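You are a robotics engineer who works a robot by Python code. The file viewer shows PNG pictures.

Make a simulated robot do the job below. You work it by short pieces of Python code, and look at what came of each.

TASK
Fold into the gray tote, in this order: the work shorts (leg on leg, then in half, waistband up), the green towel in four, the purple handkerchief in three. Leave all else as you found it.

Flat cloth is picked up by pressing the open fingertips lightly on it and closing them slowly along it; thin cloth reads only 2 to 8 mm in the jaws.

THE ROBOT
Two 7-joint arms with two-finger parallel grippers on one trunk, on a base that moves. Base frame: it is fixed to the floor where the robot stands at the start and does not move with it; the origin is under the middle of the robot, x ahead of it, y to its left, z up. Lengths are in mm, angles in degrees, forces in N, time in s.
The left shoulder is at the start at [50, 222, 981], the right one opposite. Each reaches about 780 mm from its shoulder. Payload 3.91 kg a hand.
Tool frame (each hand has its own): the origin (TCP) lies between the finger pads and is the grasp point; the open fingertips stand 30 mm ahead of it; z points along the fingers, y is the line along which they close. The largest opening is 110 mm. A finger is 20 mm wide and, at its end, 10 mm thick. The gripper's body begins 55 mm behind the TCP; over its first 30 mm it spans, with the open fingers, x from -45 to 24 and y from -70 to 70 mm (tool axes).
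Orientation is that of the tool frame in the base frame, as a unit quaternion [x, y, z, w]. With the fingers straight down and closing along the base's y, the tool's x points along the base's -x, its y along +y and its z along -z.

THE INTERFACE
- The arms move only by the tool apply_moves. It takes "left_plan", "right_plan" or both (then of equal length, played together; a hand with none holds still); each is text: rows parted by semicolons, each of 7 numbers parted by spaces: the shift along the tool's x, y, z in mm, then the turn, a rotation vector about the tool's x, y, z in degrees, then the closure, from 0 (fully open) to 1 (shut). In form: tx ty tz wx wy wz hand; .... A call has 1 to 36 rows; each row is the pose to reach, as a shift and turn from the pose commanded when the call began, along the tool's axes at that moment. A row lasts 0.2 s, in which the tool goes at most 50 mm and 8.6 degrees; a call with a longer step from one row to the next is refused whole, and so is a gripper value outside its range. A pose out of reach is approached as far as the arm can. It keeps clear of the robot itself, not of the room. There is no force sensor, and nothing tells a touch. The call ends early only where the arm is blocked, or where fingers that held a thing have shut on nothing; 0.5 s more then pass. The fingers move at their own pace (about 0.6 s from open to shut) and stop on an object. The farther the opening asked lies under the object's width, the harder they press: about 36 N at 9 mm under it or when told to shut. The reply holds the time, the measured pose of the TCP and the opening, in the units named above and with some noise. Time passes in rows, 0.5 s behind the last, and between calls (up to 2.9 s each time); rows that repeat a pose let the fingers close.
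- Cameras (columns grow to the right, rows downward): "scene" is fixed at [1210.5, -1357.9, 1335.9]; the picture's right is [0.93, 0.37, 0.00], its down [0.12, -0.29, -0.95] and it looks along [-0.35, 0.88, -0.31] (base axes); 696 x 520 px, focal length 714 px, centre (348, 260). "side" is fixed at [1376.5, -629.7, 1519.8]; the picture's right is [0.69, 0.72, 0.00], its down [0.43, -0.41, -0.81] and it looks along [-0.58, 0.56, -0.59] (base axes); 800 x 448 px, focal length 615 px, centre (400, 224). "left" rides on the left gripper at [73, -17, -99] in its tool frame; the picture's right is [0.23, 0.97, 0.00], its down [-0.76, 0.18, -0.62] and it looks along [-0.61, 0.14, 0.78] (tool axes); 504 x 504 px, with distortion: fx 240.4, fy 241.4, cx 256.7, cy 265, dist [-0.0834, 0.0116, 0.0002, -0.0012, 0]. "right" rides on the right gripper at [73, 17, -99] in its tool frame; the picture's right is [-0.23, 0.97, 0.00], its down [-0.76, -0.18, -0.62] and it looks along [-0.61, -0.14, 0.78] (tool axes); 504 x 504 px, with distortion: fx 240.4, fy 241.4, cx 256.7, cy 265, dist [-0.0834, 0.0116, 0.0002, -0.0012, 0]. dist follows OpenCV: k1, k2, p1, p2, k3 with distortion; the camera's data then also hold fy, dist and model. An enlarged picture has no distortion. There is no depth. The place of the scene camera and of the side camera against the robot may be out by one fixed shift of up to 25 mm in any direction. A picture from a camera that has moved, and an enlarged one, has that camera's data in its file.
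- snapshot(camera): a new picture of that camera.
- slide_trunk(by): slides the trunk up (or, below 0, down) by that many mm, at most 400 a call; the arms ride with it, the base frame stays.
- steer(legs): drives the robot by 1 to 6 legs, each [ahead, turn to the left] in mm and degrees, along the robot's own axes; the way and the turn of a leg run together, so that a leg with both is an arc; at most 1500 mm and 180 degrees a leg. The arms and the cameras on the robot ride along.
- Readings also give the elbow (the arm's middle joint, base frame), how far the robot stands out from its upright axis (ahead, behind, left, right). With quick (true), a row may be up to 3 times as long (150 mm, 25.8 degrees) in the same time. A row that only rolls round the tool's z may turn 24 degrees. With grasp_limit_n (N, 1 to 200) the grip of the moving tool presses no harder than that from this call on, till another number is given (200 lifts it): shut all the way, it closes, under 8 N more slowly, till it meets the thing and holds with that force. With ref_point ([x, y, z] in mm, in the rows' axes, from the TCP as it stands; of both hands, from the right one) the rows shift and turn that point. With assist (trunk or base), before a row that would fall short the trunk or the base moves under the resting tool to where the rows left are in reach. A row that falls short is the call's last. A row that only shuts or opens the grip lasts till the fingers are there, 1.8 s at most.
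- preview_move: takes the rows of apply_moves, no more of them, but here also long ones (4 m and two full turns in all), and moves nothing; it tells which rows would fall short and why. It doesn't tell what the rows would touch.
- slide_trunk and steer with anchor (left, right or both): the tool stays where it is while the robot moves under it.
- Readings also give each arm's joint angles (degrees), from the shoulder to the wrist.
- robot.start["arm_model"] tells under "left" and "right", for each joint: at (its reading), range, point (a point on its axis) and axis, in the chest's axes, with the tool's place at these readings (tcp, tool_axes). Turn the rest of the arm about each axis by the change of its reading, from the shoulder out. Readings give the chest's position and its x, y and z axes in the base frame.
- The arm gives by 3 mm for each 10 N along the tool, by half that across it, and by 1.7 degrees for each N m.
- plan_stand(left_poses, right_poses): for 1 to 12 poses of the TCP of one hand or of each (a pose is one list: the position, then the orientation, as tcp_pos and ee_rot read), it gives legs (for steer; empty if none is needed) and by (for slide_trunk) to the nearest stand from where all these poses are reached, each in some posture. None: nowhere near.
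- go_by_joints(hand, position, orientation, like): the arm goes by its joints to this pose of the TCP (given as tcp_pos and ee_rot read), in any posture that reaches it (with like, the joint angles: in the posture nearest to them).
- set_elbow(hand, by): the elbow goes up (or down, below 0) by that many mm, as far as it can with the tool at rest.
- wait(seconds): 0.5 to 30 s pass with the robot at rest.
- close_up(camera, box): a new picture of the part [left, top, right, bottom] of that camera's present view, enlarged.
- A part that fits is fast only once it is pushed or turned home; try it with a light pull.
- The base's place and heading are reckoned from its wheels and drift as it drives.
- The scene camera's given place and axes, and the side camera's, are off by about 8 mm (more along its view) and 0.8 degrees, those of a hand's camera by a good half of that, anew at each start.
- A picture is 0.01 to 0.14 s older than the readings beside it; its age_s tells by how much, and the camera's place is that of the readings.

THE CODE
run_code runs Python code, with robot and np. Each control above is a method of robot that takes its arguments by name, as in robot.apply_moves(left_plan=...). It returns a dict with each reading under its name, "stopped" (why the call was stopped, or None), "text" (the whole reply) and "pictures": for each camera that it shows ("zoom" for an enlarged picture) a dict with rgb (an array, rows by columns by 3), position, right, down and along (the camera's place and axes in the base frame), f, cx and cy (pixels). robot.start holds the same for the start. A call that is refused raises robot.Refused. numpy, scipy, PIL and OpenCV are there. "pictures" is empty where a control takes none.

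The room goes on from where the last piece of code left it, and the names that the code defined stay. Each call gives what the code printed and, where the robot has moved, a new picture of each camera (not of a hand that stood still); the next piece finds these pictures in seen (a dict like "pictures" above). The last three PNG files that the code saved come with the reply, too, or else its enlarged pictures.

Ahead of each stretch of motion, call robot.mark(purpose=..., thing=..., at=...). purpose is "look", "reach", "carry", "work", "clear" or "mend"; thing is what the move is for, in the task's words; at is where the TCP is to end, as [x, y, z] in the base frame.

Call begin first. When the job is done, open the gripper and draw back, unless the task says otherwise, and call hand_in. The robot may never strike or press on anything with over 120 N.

Request:
begin()

```text
The code runs in /workdir/runs/start0.
t: 0.0
left_tcp_pos: [366.2, 170.2, 933.4]
left_ee_rot: [-0.001, 1.0, 0.0, 0.0]
left_finger_gap: 109.9
left_joint angles: [104.6, 46.7, -78.4, 114.4, -71.1, 105.6, -108.5]
left_elbow: [260.0, 425.0, 1040.0]
right_tcp_pos: [421.5, -197.6, 1007.0]
right_ee_rot: [0.0, 1.0, 0.0, 0.0]
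right_finger_gap: 109.9
right_joint angles: [110.9, 41.7, -76.9, 93.4, -71.2, 115.2, -122.2]
right_elbow: [268.0, -406.0, 1069.0]
trunk travel left (down, up): [-223.0, 260.0]
robot x, y, heading: [1.0, 0.6, 0.0]
stands out: [470.0, 290.0, 490.0, 470.0]
chest position: [-0.0, -0.0, 980.8]
chest axes: [[1.0, 0.0, 0.0], [0.0, 1.0, 0.0], [0.0, 0.0, 1.0]]
at 0 s; pictures: scene, right, left, side
```

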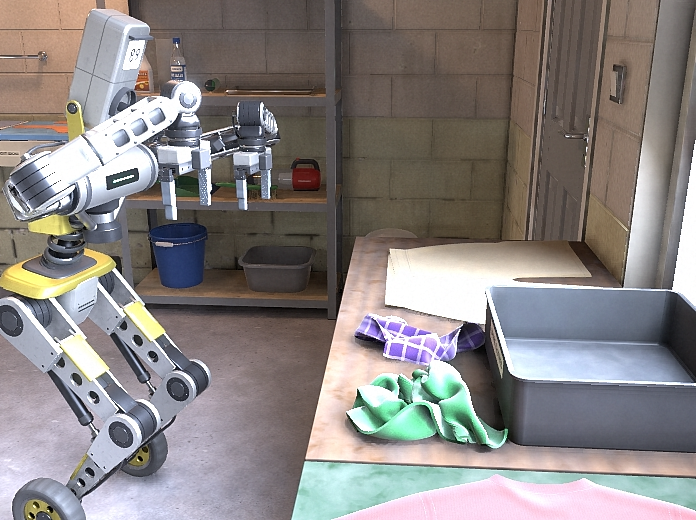

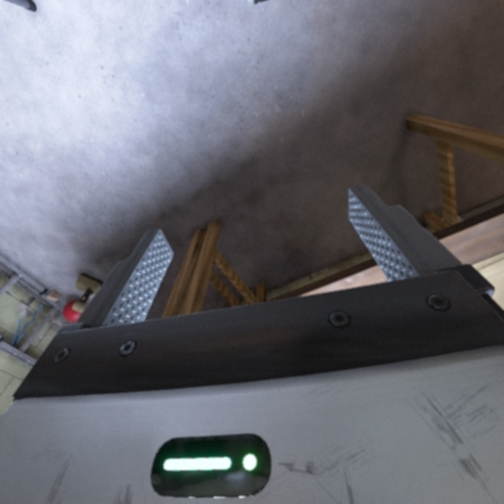

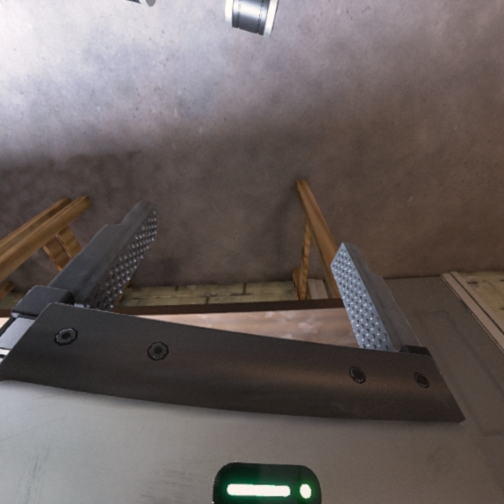

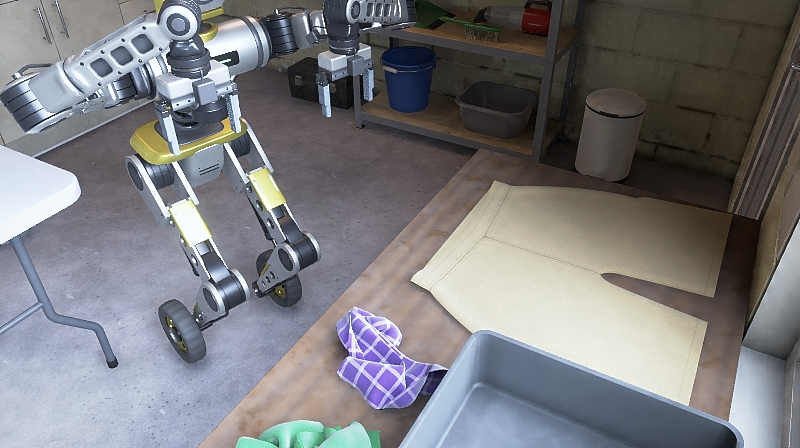

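```python
import numpy as np, json
print(robot.start.keys())
for k,v in robot.start.items():
    if k not in ('pictures','text'):
        print(k, v)
for c,p in robot.start['pictures'].items():
    print(c,{k:(v if k!='rgb' else v.shape) for k,v in p.items()})
r1=robot.close_up(camera='scene',box=[290,200,696,520])
r2=robot.close_up(camera='side',box=[380,150,780,448])
r3=robot.close_up(camera='side',box=[200,270,520,448])
print(r1['text'])
```

```text
dict_keys(['stopped', 'text', 't', 'left_tcp_pos', 'left_ee_rot', 'left_finger_gap', 'left_joint angles', 'left_elbow', 'right_tcp_pos', 'right_ee_rot', 'right_finger_gap', 'right_joint angles', 'right_elbow', 'trunk travel left (down, up)', 'robot x, y, heading', 'stands out', 'chest position', 'chest axes', 'pictures', 'arm_model'])
stopped None
t 0.0
left_tcp_pos [366.2, 170.2, 933.4]
left_ee_rot [-0.001, 1.0, 0.0, 0.0]
left_finger_gap 109.9
left_joint angles [104.6, 46.7, -78.4, 114.4, -71.1, 105.6, -108.5]
left_elbow [260.0, 425.0, 1040.0]
right_tcp_pos [421.5, -197.6, 1007.0]
right_ee_rot [0.0, 1.0, 0.0, 0.0]
right_finger_gap 109.9
right_joint angles [110.9, 41.7, -76.9, 93.4, -71.2, 115.2, -122.2]
right_elbow [268.0, -406.0, 1069.0]
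trunk travel left (down, up) [-223.0, 260.0]
robot x, y, heading [1.0, 0.6, 0.0]
stands out [470.0, 290.0, 490.0, 470.0]
chest position [-0.0, -0.0, 980.8]
chest axes [[1.0, 0.0, 0.0], [0.0, 1.0, 0.0], [0.0, 0.0, 1.0]]
arm_model {'left': {'at': [104.6, 46.7, -78.42, 114.44, -71.1, 105.59, -108.5], 'range': [[-66.0, 170.0], [-23.0, 147.0], [-147.0, 147.0], [2.0, 144.0], [-164.0, 164.0], [-115.0, 115.0], [-172.0, 172.0]], 'point': [[50.0, 157.8, 0.0], [50.0, 222.2, 0.0], [109.3, 287.2, 15.4], [260.3, 425.4, 58.9], [306.0, 349.0, 89.9], [366.2, 170.2, 142.6], [366.2, 170.2, 87.6]], 'axis': [[0.0, -1.0, 0.0], [-0.252, 0.0, 0.9677], [-0.6637, -0.7278, -0.1728], [0.3882, -0.1376, -0.9112], [-0.3074, 0.9128, -0.2689], [0.9477, 0.3192, 0.0001], [-0.0001, 0.0002, 1.0]], 'slides': [False, False, False, False, False, False, False], 'tcp': [366.2, 170.2, -47.4], 'tool_axes': [[-1.0, -0.002, -0.0001], [-0.002, 1.0, -0.0002], [0.0001, -0.0002, -1.0]]}, 'right': {'at': [110.86, 41.74, -76.93, 93.45, -71.15, 115.16, -122.18], 'range': [[-66.0, 170.0], [-23.0, 147.0], [-147.0, 147.0], [2.0, 144.0], [-164.0, 164.0], [-115.0, 115.0], [-172.0, 172.0]], 'point': [[50.0, -157.8, 0.0], [50.0, -222.2, 0.0], [112.3, -281.7, 23.7], [268.0, -405.8, 87.9], [327.1, -347.7, 133.0], [421.6, -197.8, 216.3], [421.5, -197.7, 161.3]], 'axis': [[0.0, -1.0, 0.0], [0.3561, 0.0, -0.9345], [0.6973, -0.6657, 0.2657], [-0.4875, -0.1687, 0.8567], [0.4826, 0.7656, 0.4254], [-0.8461, 0.533, 0.0006], [-0.0003, 0.0006, -1.0]], 'slides': [False, False, False, False, False, False, False], 'tcp': [421.5, -197.6, 26.3], 'tool_axes': [[-1.0, 0.0005, 0.0003], [0.0005, 1.0, 0.0006], [-0.0003, 0.0006, -1.0]]}}
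scene {'position': array([ 1210.5, -1357.9,  1335.9]), 'right': array([0.929, 0.37 , 0.   ]), 'down': array([ 0.1158, -0.2907, -0.9498]), 'along': array([-0.3514,  0.8824, -0.3129]), 'f': 714.3, 'cx': 348.0, 'cy': 260.0, 'age_s': 0.022, 'rgb': (520, 696, 3)}
right {'position': array([ 348.1, -181.4, 1106.1]), 'right': array([2.261e-01, 9.741e-01, 5.000e-04]), 'down': array([ 0.7619, -0.1771,  0.6231]), 'along': array([ 0.607 , -0.1404, -0.7822]), 'f': 240.4, 'cx': 256.7, 'cy': 265.0, 'fy': 241.4, 'dist': array([-0.0834,  0.0116,  0.0002, -0.0012,  0.    ]), 'model': 'radial', 'age_s': 0.029, 'rgb': (504, 504, 3)}
left {'position': array([ 293.4,  152.8, 1031.8]), 'right': array([-2.305e-01,  9.731e-01,  1.000e-04]), 'down': array([0.7609, 0.1802, 0.6235]), 'along': array([ 0.6066,  0.1438, -0.7819]), 'f': 240.4, 'cx': 256.7, 'cy': 265.0, 'fy': 241.4, 'dist': array([-0.0834,  0.0116,  0.0002, -0.0012,  0.    ]), 'model': 'radial', 'age_s': 0.039, 'rgb': (504, 504, 3)}
side {'position': array([1376.5, -629.7, 1519.8]), 'right': array([0.6902, 0.7237, 0.    ]), 'down': array([ 0.4281, -0.4083, -0.8062]), 'along': array([-0.5834,  0.5564, -0.5916]), 'f': 615.4, 'cx': 400.0, 'cy': 224.0, 'age_s': 0.045, 'rgb': (448, 800, 3)}
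1.63 times; it has an f, cx and cy of its own
at 0 s; pictures: 002_zoom.png, 003_zoom.png, 004_zoom.png
```

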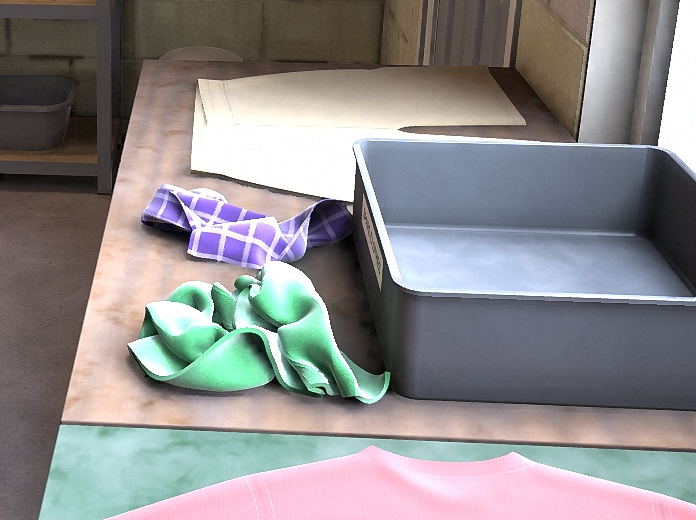

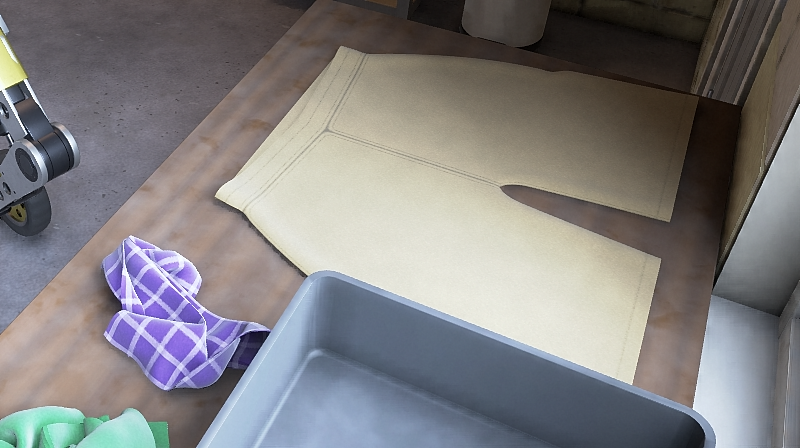

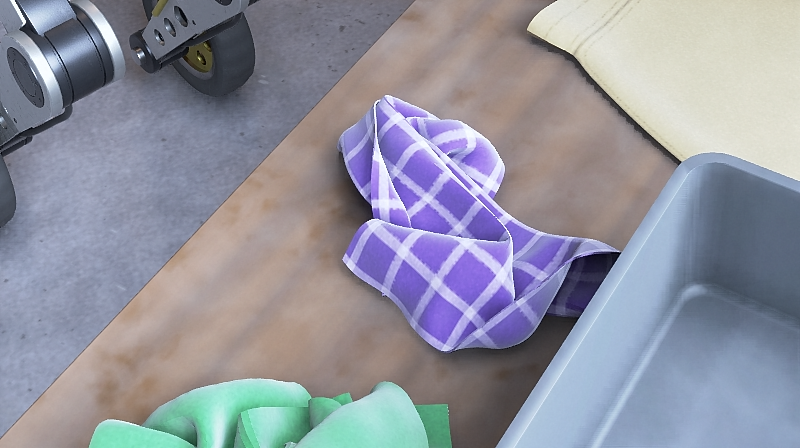

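```python
import cv2
from PIL import Image
from scipy.spatial.transform import Rotation as Rot
def ray(p,u,v):
    if 'dist' in p and p.get('dist') is not None and np.any(np.array(p['dist'])!=0):
        K=np.array([[p['f'],0,p['cx']],[0,p.get('fy',p['f']),p['cy']],[0,0,1]])
        x,y=cv2.undistortPoints(np.array([[[u,v]]],float),K,np.array(p['dist'],float))[0,0]
    else:
        x=(u-p['cx'])/p['f']; y=(v-p['cy'])/p.get('fy',p['f'])
    d=np.array(p['along'])+x*np.array(p['right'])+y*np.array(p['down'])
    return np.array(p['position'],float), d/np.linalg.norm(d)
def onz(p,u,v,z):
    o,d=ray(p,u,v); return o+d*(z-o[2])/d[2]
def tri(*obs):
    A=np.zeros((3,3));b=np.zeros(3);rs=[]
    for p,u,v in obs:
        o,d=ray(p,u,v);M=np.eye(3)-np.outer(d,d);A+=M;b+=M@o;rs.append((o,M))
    X=np.linalg.solve(A,b)
    return X.round(1),[round(float(np.linalg.norm(M@(X-o))),1) for o,M in rs]
def proj(p,X):
    X=np.atleast_2d(np.array(X,float))-np.array(p['position'])
    z=X@np.array(p['along']);x=X@np.array(p['right'])/z;y=X@np.array(p['down'])/z
    if 'dist' in p and p.get('dist') is not None:
        k1,k2,p1,p2,k3=p['dist'];r2=x*x+y*y;f=1+k1*r2+k2*r2*r2+k3*r2**3
        x,y=x*f+2*p1*x*y+p2*(r2+2*x*x),y*f+p1*(r2+2*y*y)+2*p2*x*y
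    return np.stack([p['cx']+p['f']*x,p['cy']+p.get('fy',p['f'])*y],1)
S0=robot.start['pictures']
Z1=r1['pictures']['zoom'];Z2=r2['pictures']['zoom'];Z3=r3['pictures']['zoom']
print('waist far',tri((Z1,198,79),(Z2,340,46)))
print('waist near',tri((Z1,191,169),(Z2,216,196)))
print('leg far out',tri((Z1,487,67),(Z2,698,96)))
print('leg far in',tri((Z1,526,124),(Z2,671,222)))
print('crotch',tri((Z1,398,129),(Z2,501,187)))
print('table corner',tri((Z1,144,60),(S0['side'],478,149)))
print('tote corner',tri((Z1,358,141),(Z2,318,272)))
print('hk corner',tri((Z1,188,254),(Z3,343,260)))
```

```text
waist far (array([653.2, 352.3, 770.1]), [7.9, 7.9])
waist near (array([771. , -28.3, 772.7]), [7.1, 7.1])
leg far out (array([1081.7,  625.9,  762.6]), [8.9, 8.9])
leg far in (array([1166.9,  339.4,  764.5]), [11.9, 11.9])
crotch (array([994.4, 249.4, 763.8]), [9.9, 9.9])
table corner (array([520.4, 452.9, 760. ]), [8.0, 8.0])
tote corner (array([ 998.7, -116.2,  874.1]), [6.2, 6.2])
hk corner (array([ 846.8, -263.2,  772.3]), [5.5, 5.5])
at 0 s; pictures: none, as the robot has not moved
```

```python
def save(name,rgb,s=1):
    im=Image.fromarray(np.ascontiguousarray(rgb).astype(np.uint8))
    if s!=1: im=im.resize((int(im.width*s),int(im.height*s)),Image.LANCZOS)
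    im.save(name)
def topview(p,z,x0,x1,y0,y1,s=1.0,grid=100):
    # picture: up = +x, left = +y
    xs=np.arange(x1,x0,-1/s); ys=np.arange(y1,y0,-1/s)
    X,Y=np.meshgrid(xs,ys,indexing='ij')
    P=np.stack([X.ravel(),Y.ravel(),np.full(X.size,z)],1)
    uv=proj(p,P).astype(np.float32)
    behind=((P-np.array(p['position']))@np.array(p['along']))<=0
    uv[behind]=-10
    im=cv2.remap(np.ascontiguousarray(p['rgb']),uv[:,0].reshape(X.shape),uv[:,1].reshape(X.shape),cv2.INTER_CUBIC)
    if grid:
        for x in range(int(np.ceil(x0/grid))*grid,int(x1),grid):
            r=int((x1-x)*s); cv2.line(im,(0,r),(im.shape[1],r),(255,0,0),1); cv2.putText(im,str(x),(2,r-2),0,0.4,(255,255,0),1)
        for y in range(int(np.ceil(y0/grid))*grid,int(y1),grid):
            c=int((y1-y)*s); cv2.line(im,(c,0),(c,im.shape[0]),(255,0,0),1); cv2.putText(im,str(y),(c+2,12),0,0.4,(255,255,0),1)
    return im
a=topview(S0['scene'],755,400,1600,-900,800,0.6); b=topview(S0['side'],755,400,1600,-900,800,0.6)
save('top.png',np.vstack([a,b]))
ca=robot.close_up(camera='scene',box=[145,130,295,240])['pictures']['zoom']
cb=robot.close_up(camera='side',box=[150,20,390,170])['pictures']['zoom']
def tips(tcp):
    return [np.array(tcp)+[0,s*60,-30] for s in(-1,1)]
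for nm,c in(('ca.png',ca),('cb.png',cb)):
    im=c['rgb'].copy()
    for t in tips([366.2,170.2,933.4])+tips([421.5,-197.6,1007]):
        u,v=proj(c,t)[0]; print(nm,t,round(u,1),round(v,1)); cv2.circle(im,(int(u),int(v)),3,(255,0,0),-1)
    save(nm,im,1.5)
```

```text
ca.png [366.2 110.2 903.4] 479.2 389.7
ca.png [366.2 230.2 903.4] 586.2 339.3
ca.png [ 421.5 -257.6  977. ] 148.0 436.6
ca.png [ 421.5 -137.6  977. ] 305.7 370.1
cb.png [366.2 110.2 903.4] 570.5 289.4
cb.png [366.2 230.2 903.4] 692.1 241.5
cb.png [ 421.5 -257.6  977. ] 128.0 400.7
cb.png [ 421.5 -137.6  977. ] 304.9 334.6
at 0 s; pictures: top.png, ca.png, cb.png
```

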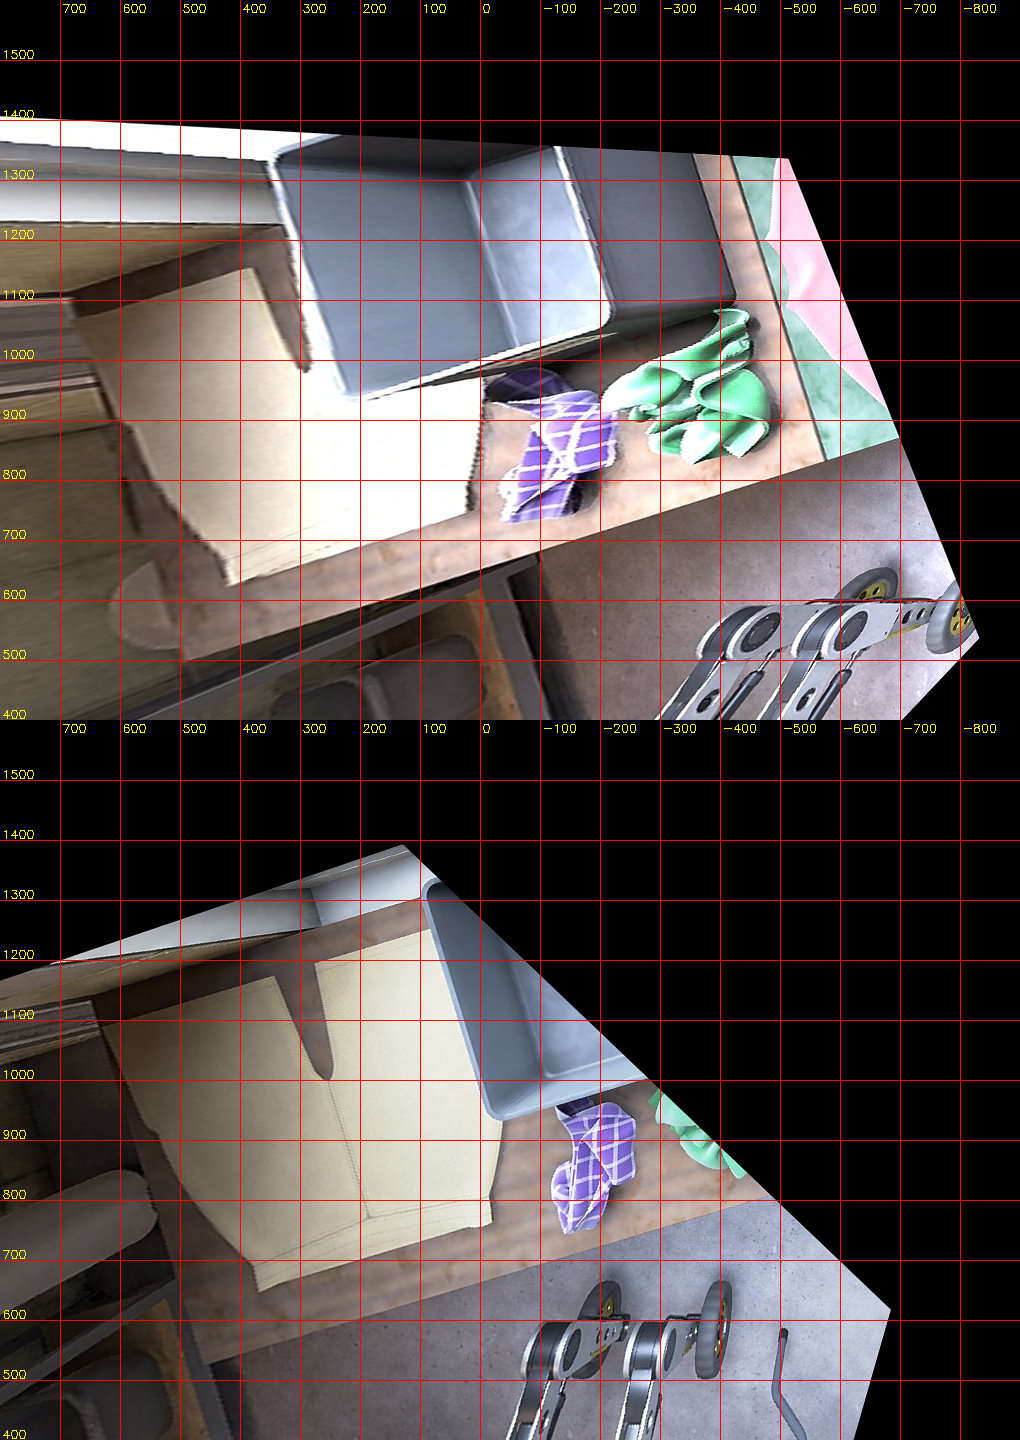

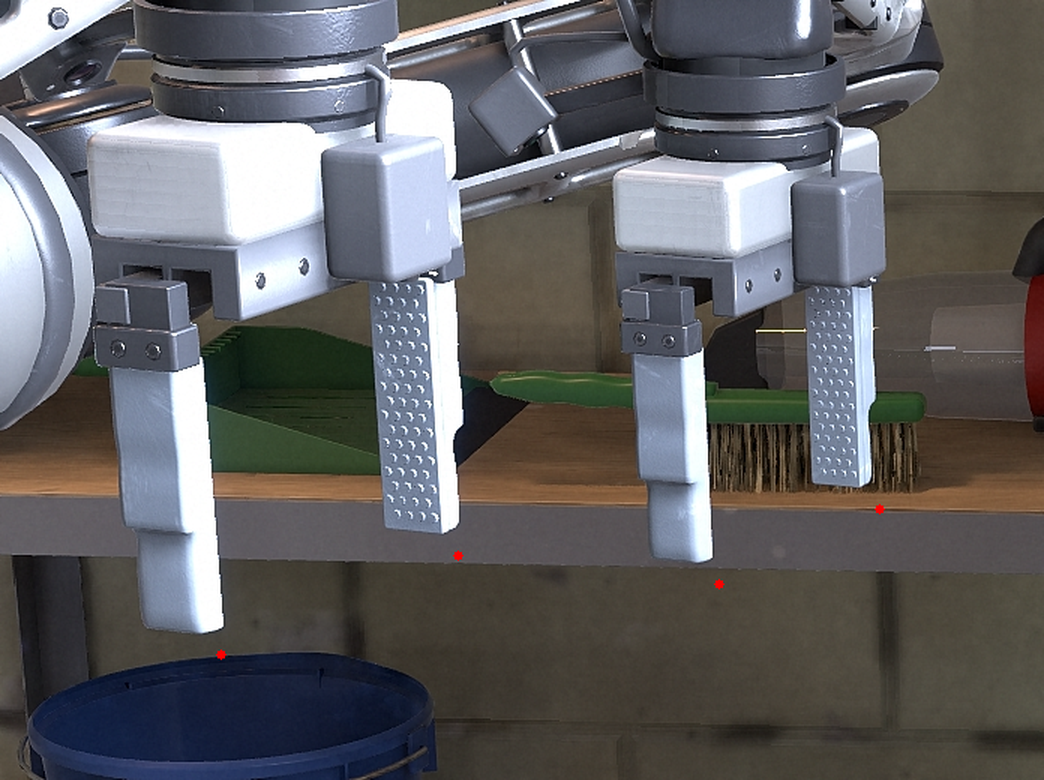

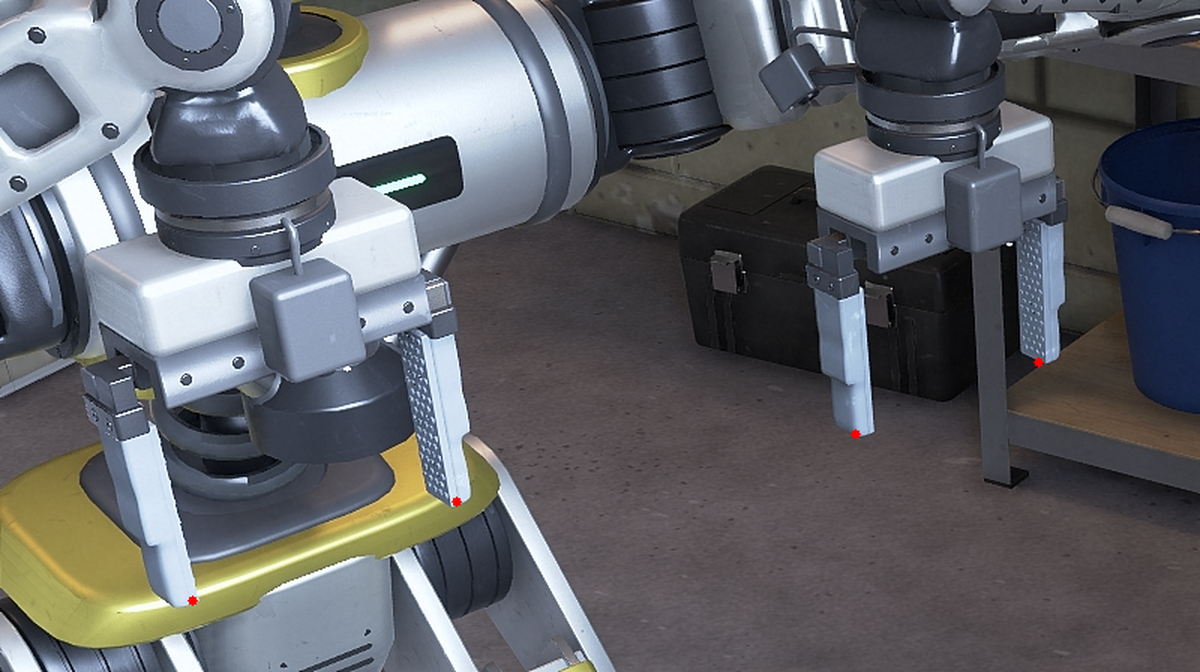

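```python
A1=robot.close_up(camera='scene',box=[345,215,505,335])['pictures']['zoom']
A2=robot.close_up(camera='scene',box=[480,215,696,375])['pictures']['zoom']
A3=robot.close_up(camera='scene',box=[335,295,535,465])['pictures']['zoom']
save('a1.png',A1['rgb'],1.5);save('a2.png',A2['rgb'],1.5);save('a3.png',A3['rgb'],1.5)
for a in(A1,A2,A3):print(a['rgb'].shape,a['f'],a['cx'],a['cy'],a['along'])
```

```text
(520, 696, 3) 3095.5 14.3 195.0 [-0.3514  0.8824 -0.3129]
(520, 696, 3) 2301.8 -425.3 147.2 [-0.3514  0.8824 -0.3129]
(520, 696, 3) 2185.1 81.9 -107.1 [-0.3514  0.8824 -0.3129]
at 0 s; pictures: a1.png, a2.png, a3.png
```

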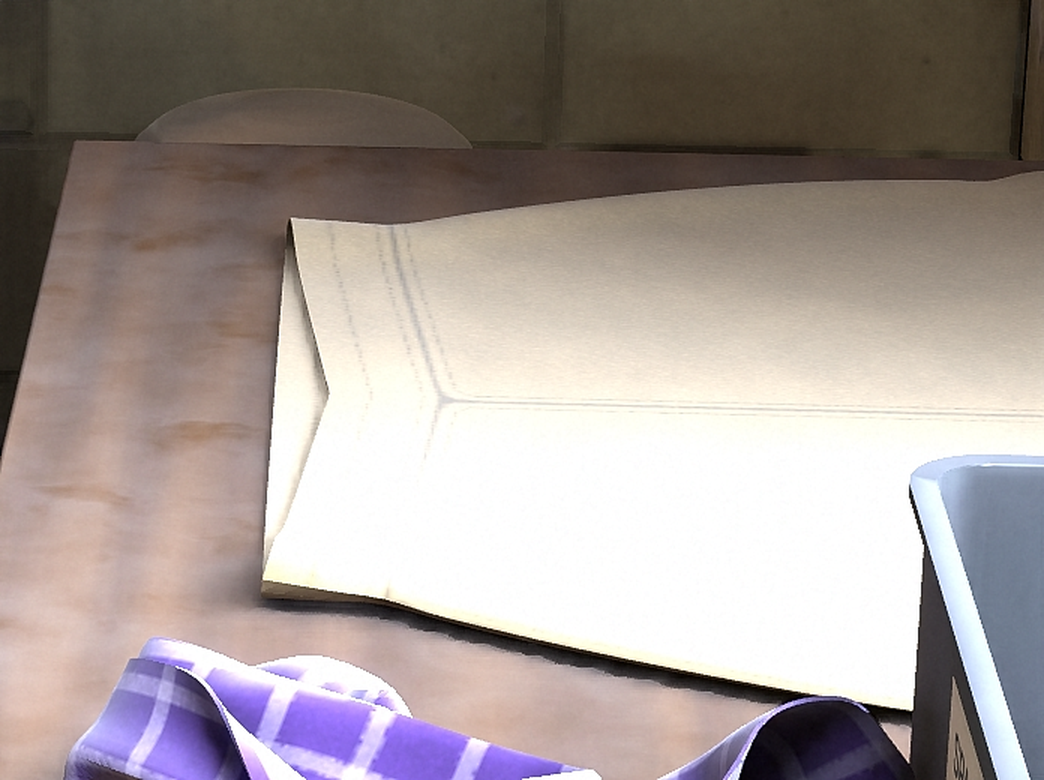

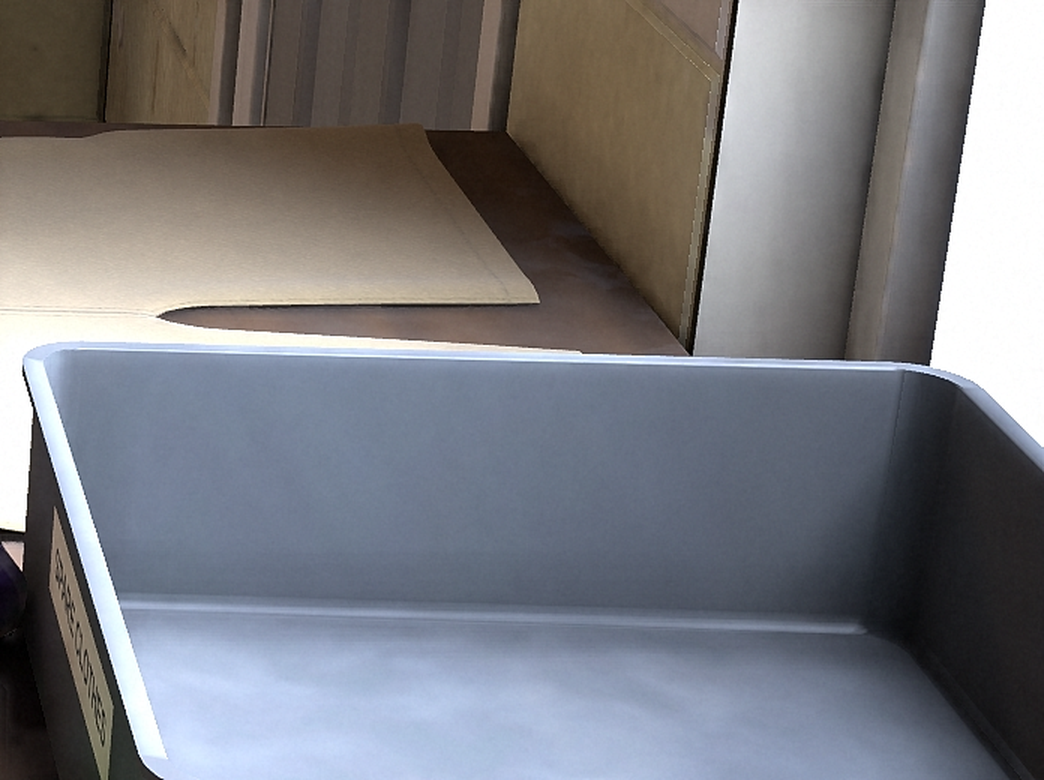

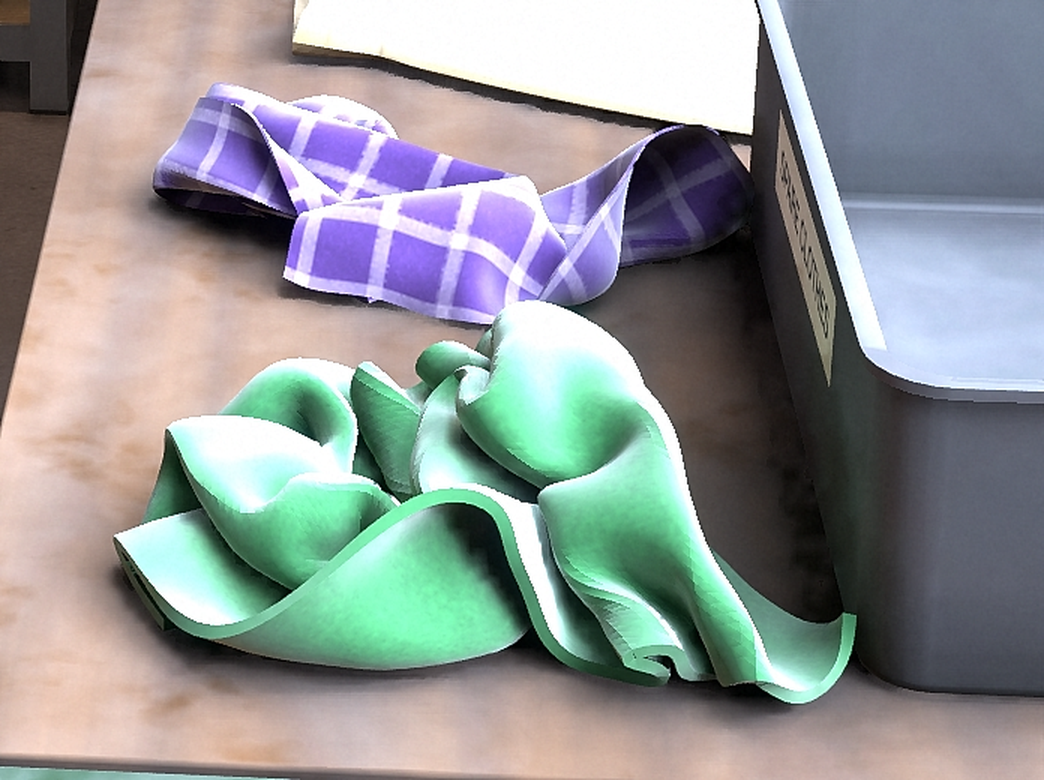

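```python
B1=robot.close_up(camera='side',box=[390,140,690,310])['pictures']['zoom']
B2=robot.close_up(camera='side',box=[560,180,800,448])['pictures']['zoom']
B3=robot.close_up(camera='side',box=[220,295,500,448])['pictures']['zoom']
save('b1.png',B1['rgb'],1.5);save('b2.png',B2['rgb'],1.5);save('b3.png',B3['rgb'],1.5)
for a in(B1,B2,B3):print(a['rgb'].shape,a['f'],a['cx'],a['cy'],a['along'])
```

```text
(448, 800, 3) 1621.9 31.1 221.4 [-0.5834  0.5564 -0.5916]
(448, 800, 3) 1028.8 131.3 73.6 [-0.5834  0.5564 -0.5916]
(448, 800, 3) 1758.4 514.3 -192.0 [-0.5834  0.5564 -0.5916]
at 0 s; pictures: b1.png, b2.png, b3.png
```

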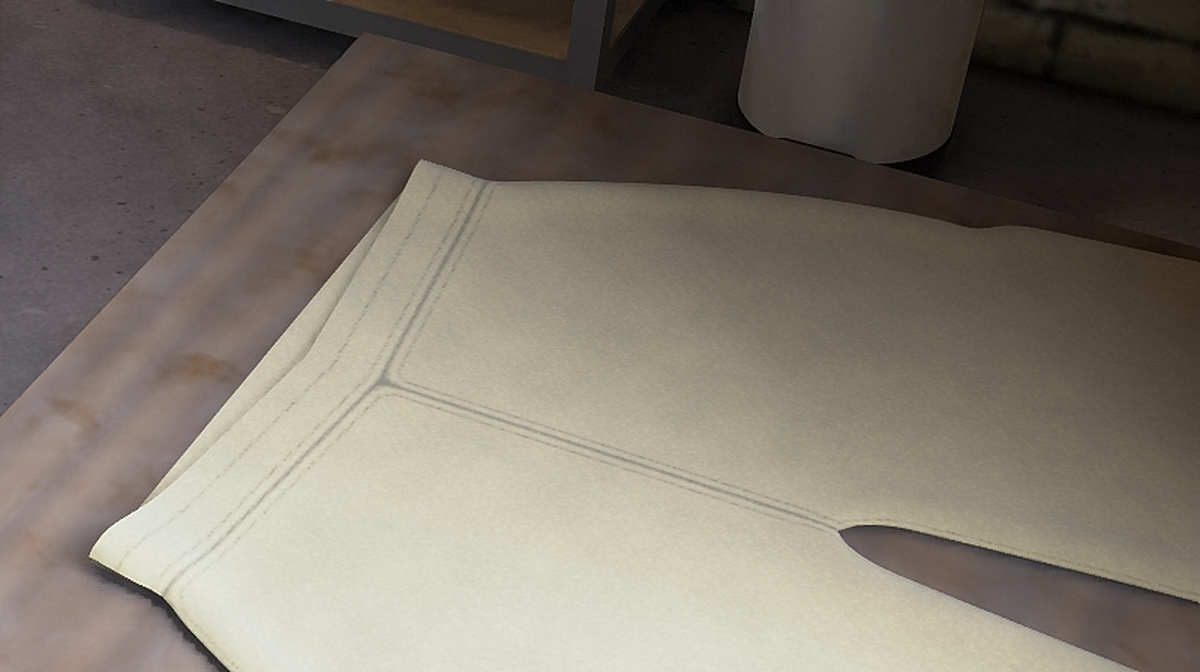

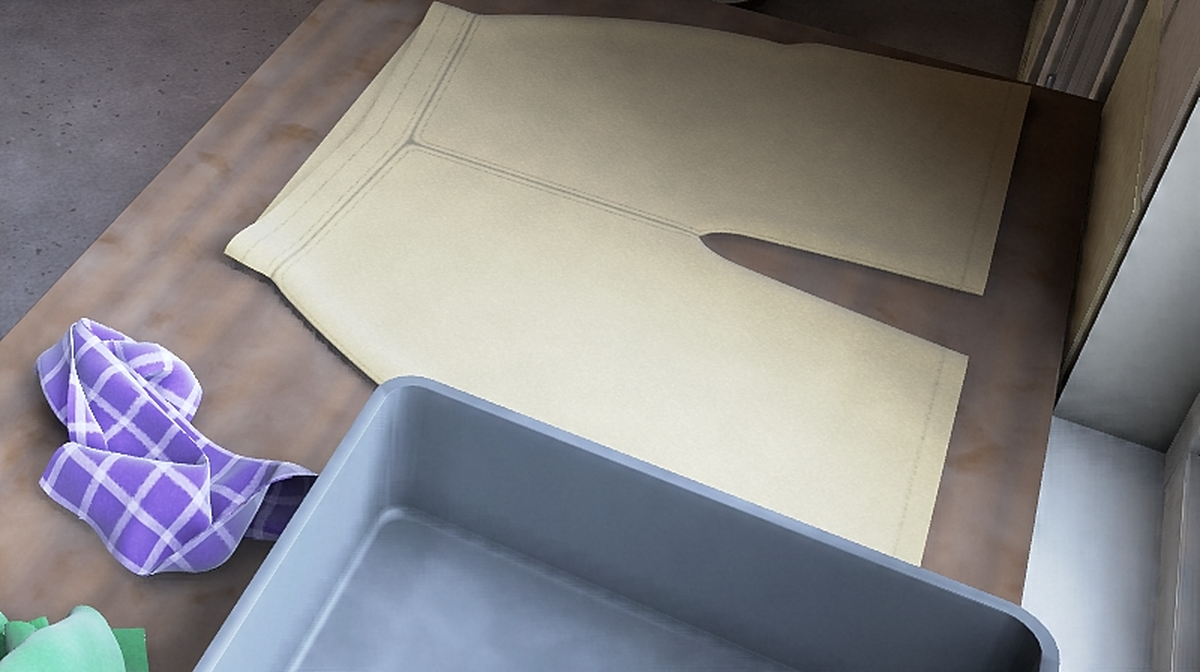

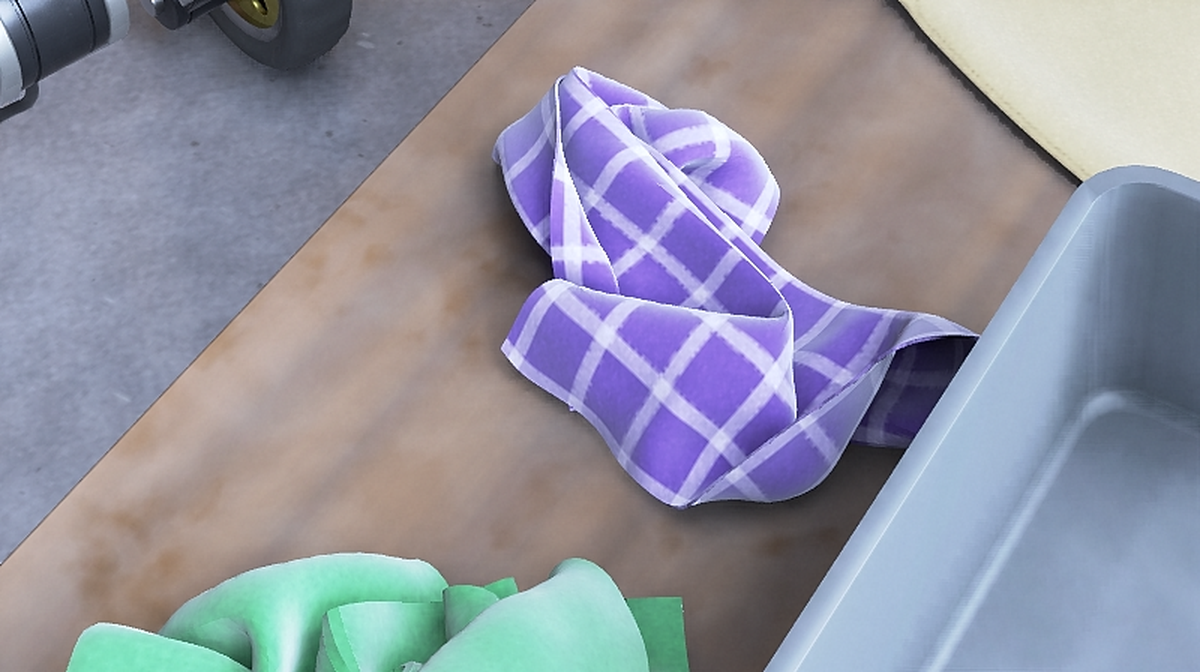

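```python
from scipy.optimize import least_squares
def nrm(p,u,v,s=1.0):
    u=(u+0.5)/s-0.5; v=(v+0.5)/s-0.5
    return np.array([(u-p['cx'])/p['f'],(v-p['cy'])/p['f']])
def Rm(p):
    M=np.stack([p['right'],p['down'],p['along']],1); U,_,V=np.linalg.svd(M); return U@V
C0={c:(np.array(S0[c]['position'],float),Rm(S0[c])) for c in('scene','side')}
known=[]  # cam, nrm, X, sigma_mm
Lt=tips([366.2,170.2,933.4]);Rt=tips([421.5,-197.6,1007])
for X,a,b in[(Rt[0],(183,627),(173,596)),(Rt[1],(422,528),(448,493)),(Lt[0],(683,557),(854,429)),(Lt[1],(842,483),(1041,355))]:
    known+= [('scene',nrm(ca,*a,1.5),X,1.5),('side',nrm(cb,*b,1.5),X,1.5)]
ties={'tc_ff':((A1,75,141),(B1,365,33),0),'w_far':((A1,291,218),(B1,422,159),None),'junc':((A1,444,400),(B1,384,382),None),
'w_near':((A1,262,584),(B1,89,557),None),'crotch':((A2,157,316),(B1,838,531),None),'fl_in':((A2,539,302),(B2,982,295),None),
'fl_out':((A2,421,124),(B2,1031,86),None),'nl_in':((A2,581,351),(B2,968,356),None),'tc_bf':((A2,505,131),(B2,1103,101),0),
'hk1':((A3,283,277),(B3,501,348),None),'hk2':((A3,370,302),(B3,572,410),None),'wV':((A1,328,392),(B1,307,356),None)}
T=[(k,nrm(*a,1.5),nrm(*b,1.5),z) for k,(a,b,z) in ties.items()]
# table front edge points (a straight line in both cameras)
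edge=[('scene',nrm(A1,75,141,1.5)),('scene',nrm(A1,0,472,1.5)),('scene',nrm(A3,98,0,1.5)),('scene',nrm(A3,0,428,1.5)),('scene',nrm(Z1,61,424)),
('side',nrm(B1,365,33,1.5)),('side',nrm(B1,0,417,1.5)),('side',nrm(B3,535,0,1.5)),('side',nrm(B3,0,567,1.5))]
def cams(x):
    return {c:(C0[c][0]+x[12:15]+x[6*i:6*i+3],Rot.from_rotvec(np.radians(x[6*i+3:6*i+6])).as_matrix()@C0[c][1]) for i,c in enumerate(('scene','side'))}
def rr(C,n):
    d=C[1]@np.array([n[0],n[1],1]);return C[0],d/np.linalg.norm(d)
def perp(C,n,X):
    q=C[1].T@(X-C[0]);return (q[:2]/q[2]-n)*q[2]
def tri2(C,a,b):
    A=np.zeros((3,3));bb=np.zeros(3)
    for c,n in(('scene',a),('side',b)):
        o,d=rr(C[c],n);M=np.eye(3)-np.outer(d,d);A+=M;bb+=M@o
    return np.linalg.solve(A,bb)
def res(x):
    C=cams(x);r=[]
    for i in(0,1): r+=list(x[6*i:6*i+3]/6)+list(x[6*i+3:6*i+6]/0.5)
    r+=list(x[12:15]/12)
    for c,n,X,s in known: r+=list(perp(C[c],n,X)/s)
    for k,a,b,z in T:
        X=tri2(C,a,b); r+=list(perp(C['scene'],a,X)/1.0)+list(perp(C['side'],b,X)/1.0)
        if z is not None: r.append((X[2]-x[15])/1.0)
        elif k in('fl_in','fl_out','nl_in'): r.append((X[2]-x[15]-5)/3)
    nn=np.array([np.cos(np.radians(x[16])),np.sin(np.radians(x[16]))])
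    for c,n in edge:
        o,d=rr(C[c],n);P=o+d*(x[15]-o[2])/d[2]; r.append((P[:2]@nn-x[17])/1.0)
    return np.array(r)
x0=np.zeros(18);x0[15]=755;x0[16]=18;x0[17]=630
sol=least_squares(res,x0);xs=sol.x;print(xs.round(2),np.abs(sol.fun).max(),sol.cost)
cov=np.linalg.inv(sol.jac.T@sol.jac);print(np.sqrt(np.diag(cov)).round(2))
CAM=cams(xs)
for k,a,b,z in T: print(k,tri2(CAM,a,b).round(1))
```

```text
[ 3.0000e-01 -1.2700e+00  1.7300e+00 -7.0000e-02 -1.9000e-01 -5.0000e-01
 -2.4500e+00  3.4900e+00 -4.1400e+00  9.0000e-02  6.0000e-02  1.6000e-01
 -8.5900e+00  8.8700e+00 -9.6300e+00  7.5864e+02  1.6860e+01  6.3734e+02] 2.013083442539331 9.122529730503114
[4.45 4.81 4.67 0.12 0.17 0.19 4.37 4.69 4.9  0.19 0.32 0.21 7.23 5.25
 5.72 2.04 0.19 1.48]
tc_ff [529.8 450.1 758.6]
w_far [661.3 344.7 770.4]
junc [774.9 176.9 763. ]
w_near [773.5 -28.8 769.1]
crotch [995.1 242.  763. ]
fl_in [1165.2  332.4  762.3]
fl_out [1084.8  599.8  769.7]
nl_in [1186.7  263.9  764.3]
tc_bf [1129.3  641.7  758.1]
hk1 [ 845.7 -257.   768.7]
hk2 [ 879.9 -253.2  762.4]
wV [735.6 162.6 765.5]
at 0 s; pictures: none, as the robot has not moved
```

```python
TH=np.radians(17.0); ZT=758.6
RT=np.array([[np.cos(TH),-np.sin(TH),0],[np.sin(TH),np.cos(TH),0],[0,0,1]])  # table->base
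def t2b(P): return np.array(P,float)@RT.T
def b2t(P): return np.array(P,float)@RT
def fix(p,c):
    q=dict(p);q['position']=CAM[c][0];R_=CAM[c][1];q['right'],q['down'],q['along']=R_[:,0],R_[:,1],R_[:,2];return q
def tcam(p):
    q=dict(p)
    for k in('position','right','down','along'): q[k]=b2t(p[k])
    return q
def F(p,c): return tcam(fix(p,c))
def zoom(c,box):
    p=robot.close_up(camera=c,box=box)['pictures']['zoom']
    return F(p,c) if c in CAM else p
sc=F(S0['scene'],'scene');sd=F(S0['side'],'side')
a=topview(sc,ZT+4,550,1400,-950,400,0.8); b=topview(sd,ZT+4,550,1400,-950,400,0.8)
save('top.png',np.vstack([a,b]))
for k,a,b,z in T: print(k,b2t(tri2(CAM,a,b)).round(1))
print(sc['position'],sd['position'])
fA2=F(A2,'scene');fB2=F(B2,'side');fA3=F(A3,'scene');fZ1=F(Z1,'scene')
print('tote rim fl',tri((fA2,40/1.5,347/1.5),(fB2,400/1.5,378/1.5)))
print('tote rim bl',tri((fA2,950/1.5,372/1.5),(fB2,1040/1.5,620/1.5)))
for z in(865,870,875):
    print(z,[onz(fZ1,u,v,z).round() for u,v in[(353,147),(398,285),(420,294),(690,299),(365,140),(655,146),(693,175)]])
print('base',[onz(fZ1,u,v,ZT).round() for u,v in[(392,392),(410,399),(690,410),(61,424),(690,452)]])
```

```text
tc_ff [638.2 275.6 758.6]
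w_far [733.2 136.3 770.4]
junc [792.7 -57.3 763. ]
w_near [ 731.2 -253.7  769.1]
crotch [1022.4  -59.5  763. ]
fl_in [1211.5  -22.8  762.3]
fl_out [1212.8  256.5  769.7]
nl_in [1212.   -94.6  764.3]
tc_bf [1267.6  283.5  758.1]
hk1 [ 733.6 -493.   768.7]
hk2 [ 767.4 -499.4  762.4]
wV [751.  -59.5 765.5]
[  754.89091615 -1642.79113944  1328.00581747] [1125.31239116 -989.58190594 1506.03225879]
tote rim fl (array([ 922.5, -398.3,  870. ]), [0.2, 0.2])
tote rim bl (array([1256.5, -395.6,  870.2]), [2.5, 2.5])
865 [array([ 916., -408.,  865.]), array([ 918., -740.,  865.]), array([ 934., -754.,  865.]), array([1157., -746.,  865.]), array([ 932., -384.,  865.]), array([1256., -377.,  865.]), array([1265., -463.,  865.])]
870 [array([ 914., -421.,  870.]), array([ 916., -749.,  870.]), array([ 932., -764.,  870.]), array([1153., -755.,  870.]), array([ 930., -398.,  870.]), array([1251., -391.,  870.]), array([1260., -476.,  870.])]
875 [array([ 912., -435.,  875.]), array([ 915., -759.,  875.]), array([ 930., -774.,  875.]), array([1149., -765.,  875.]), array([ 928., -411.,  875.]), array([1245., -405.,  875.]), array([1254., -489.,  875.])]
base [array([ 921., -737.,  759.]), array([ 935., -747.,  759.]), array([1173., -745.,  759.]), array([ 636., -808.,  759.]), array([1151., -807.,  759.])]
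at 0 s; pictures: top.png
```

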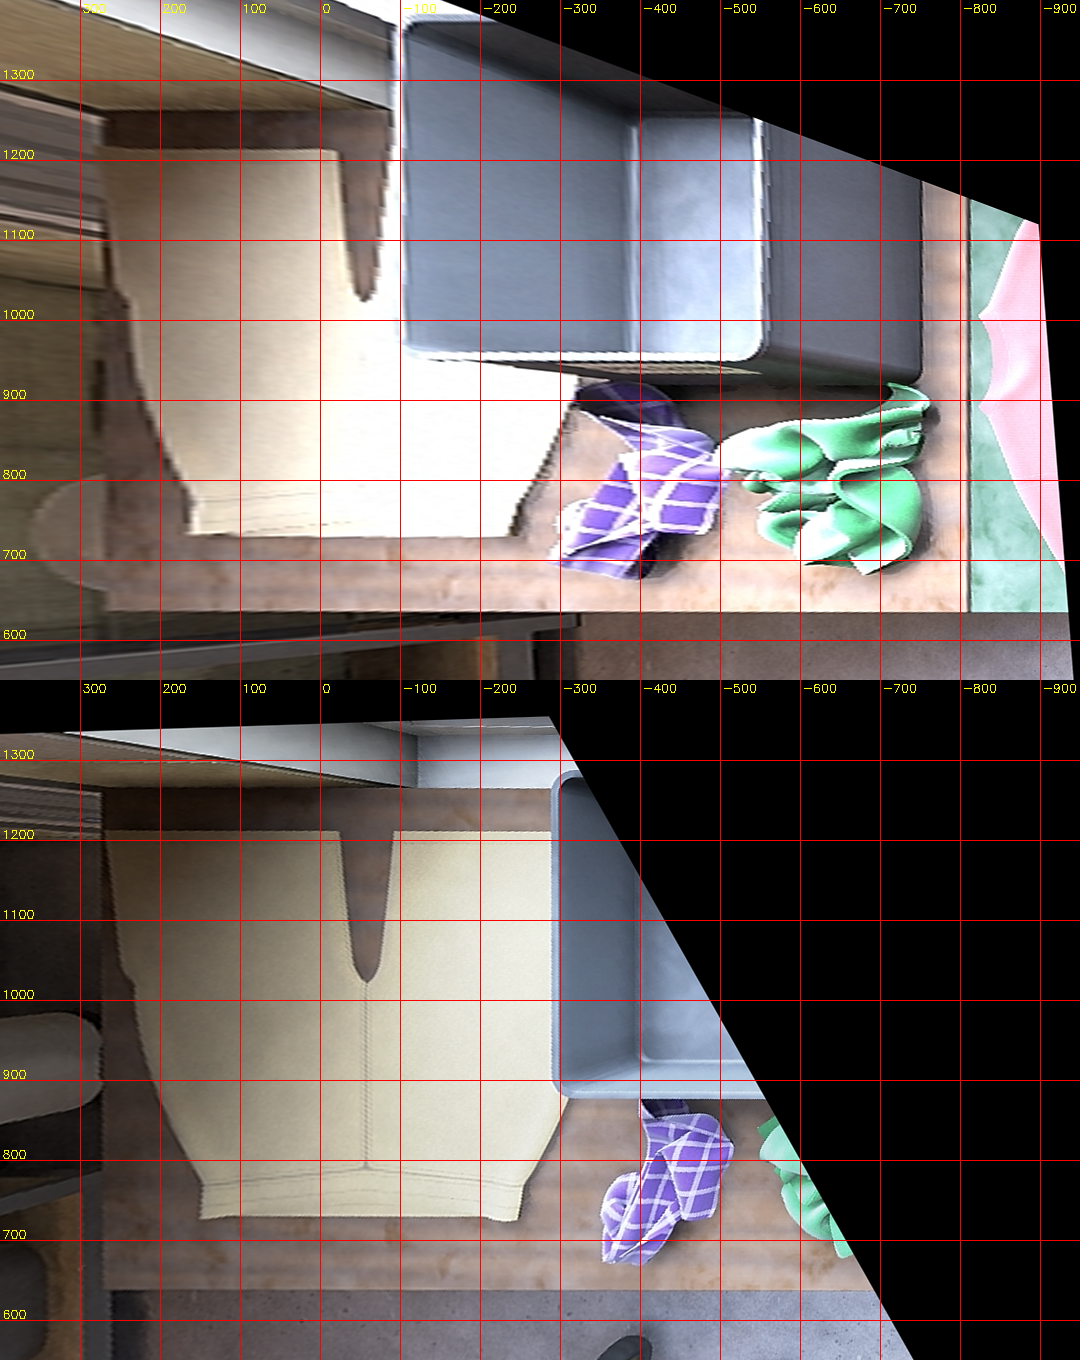

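```python
D1=fix(robot.close_up(camera='scene',box=[0,180,300,520])['pictures']['zoom'],'scene')
D2=fix(robot.close_up(camera='side',box=[60,60,400,380])['pictures']['zoom'],'side')
save('d1.png',D1['rgb'],1.5);save('d2.png',D2['rgb'],1.5)
save('d3.png',np.hstack([S0['left']['rgb'],S0['right']['rgb']]),1.5)
```

```text
at 0 s; pictures: d1.png, d2.png, d3.png
```

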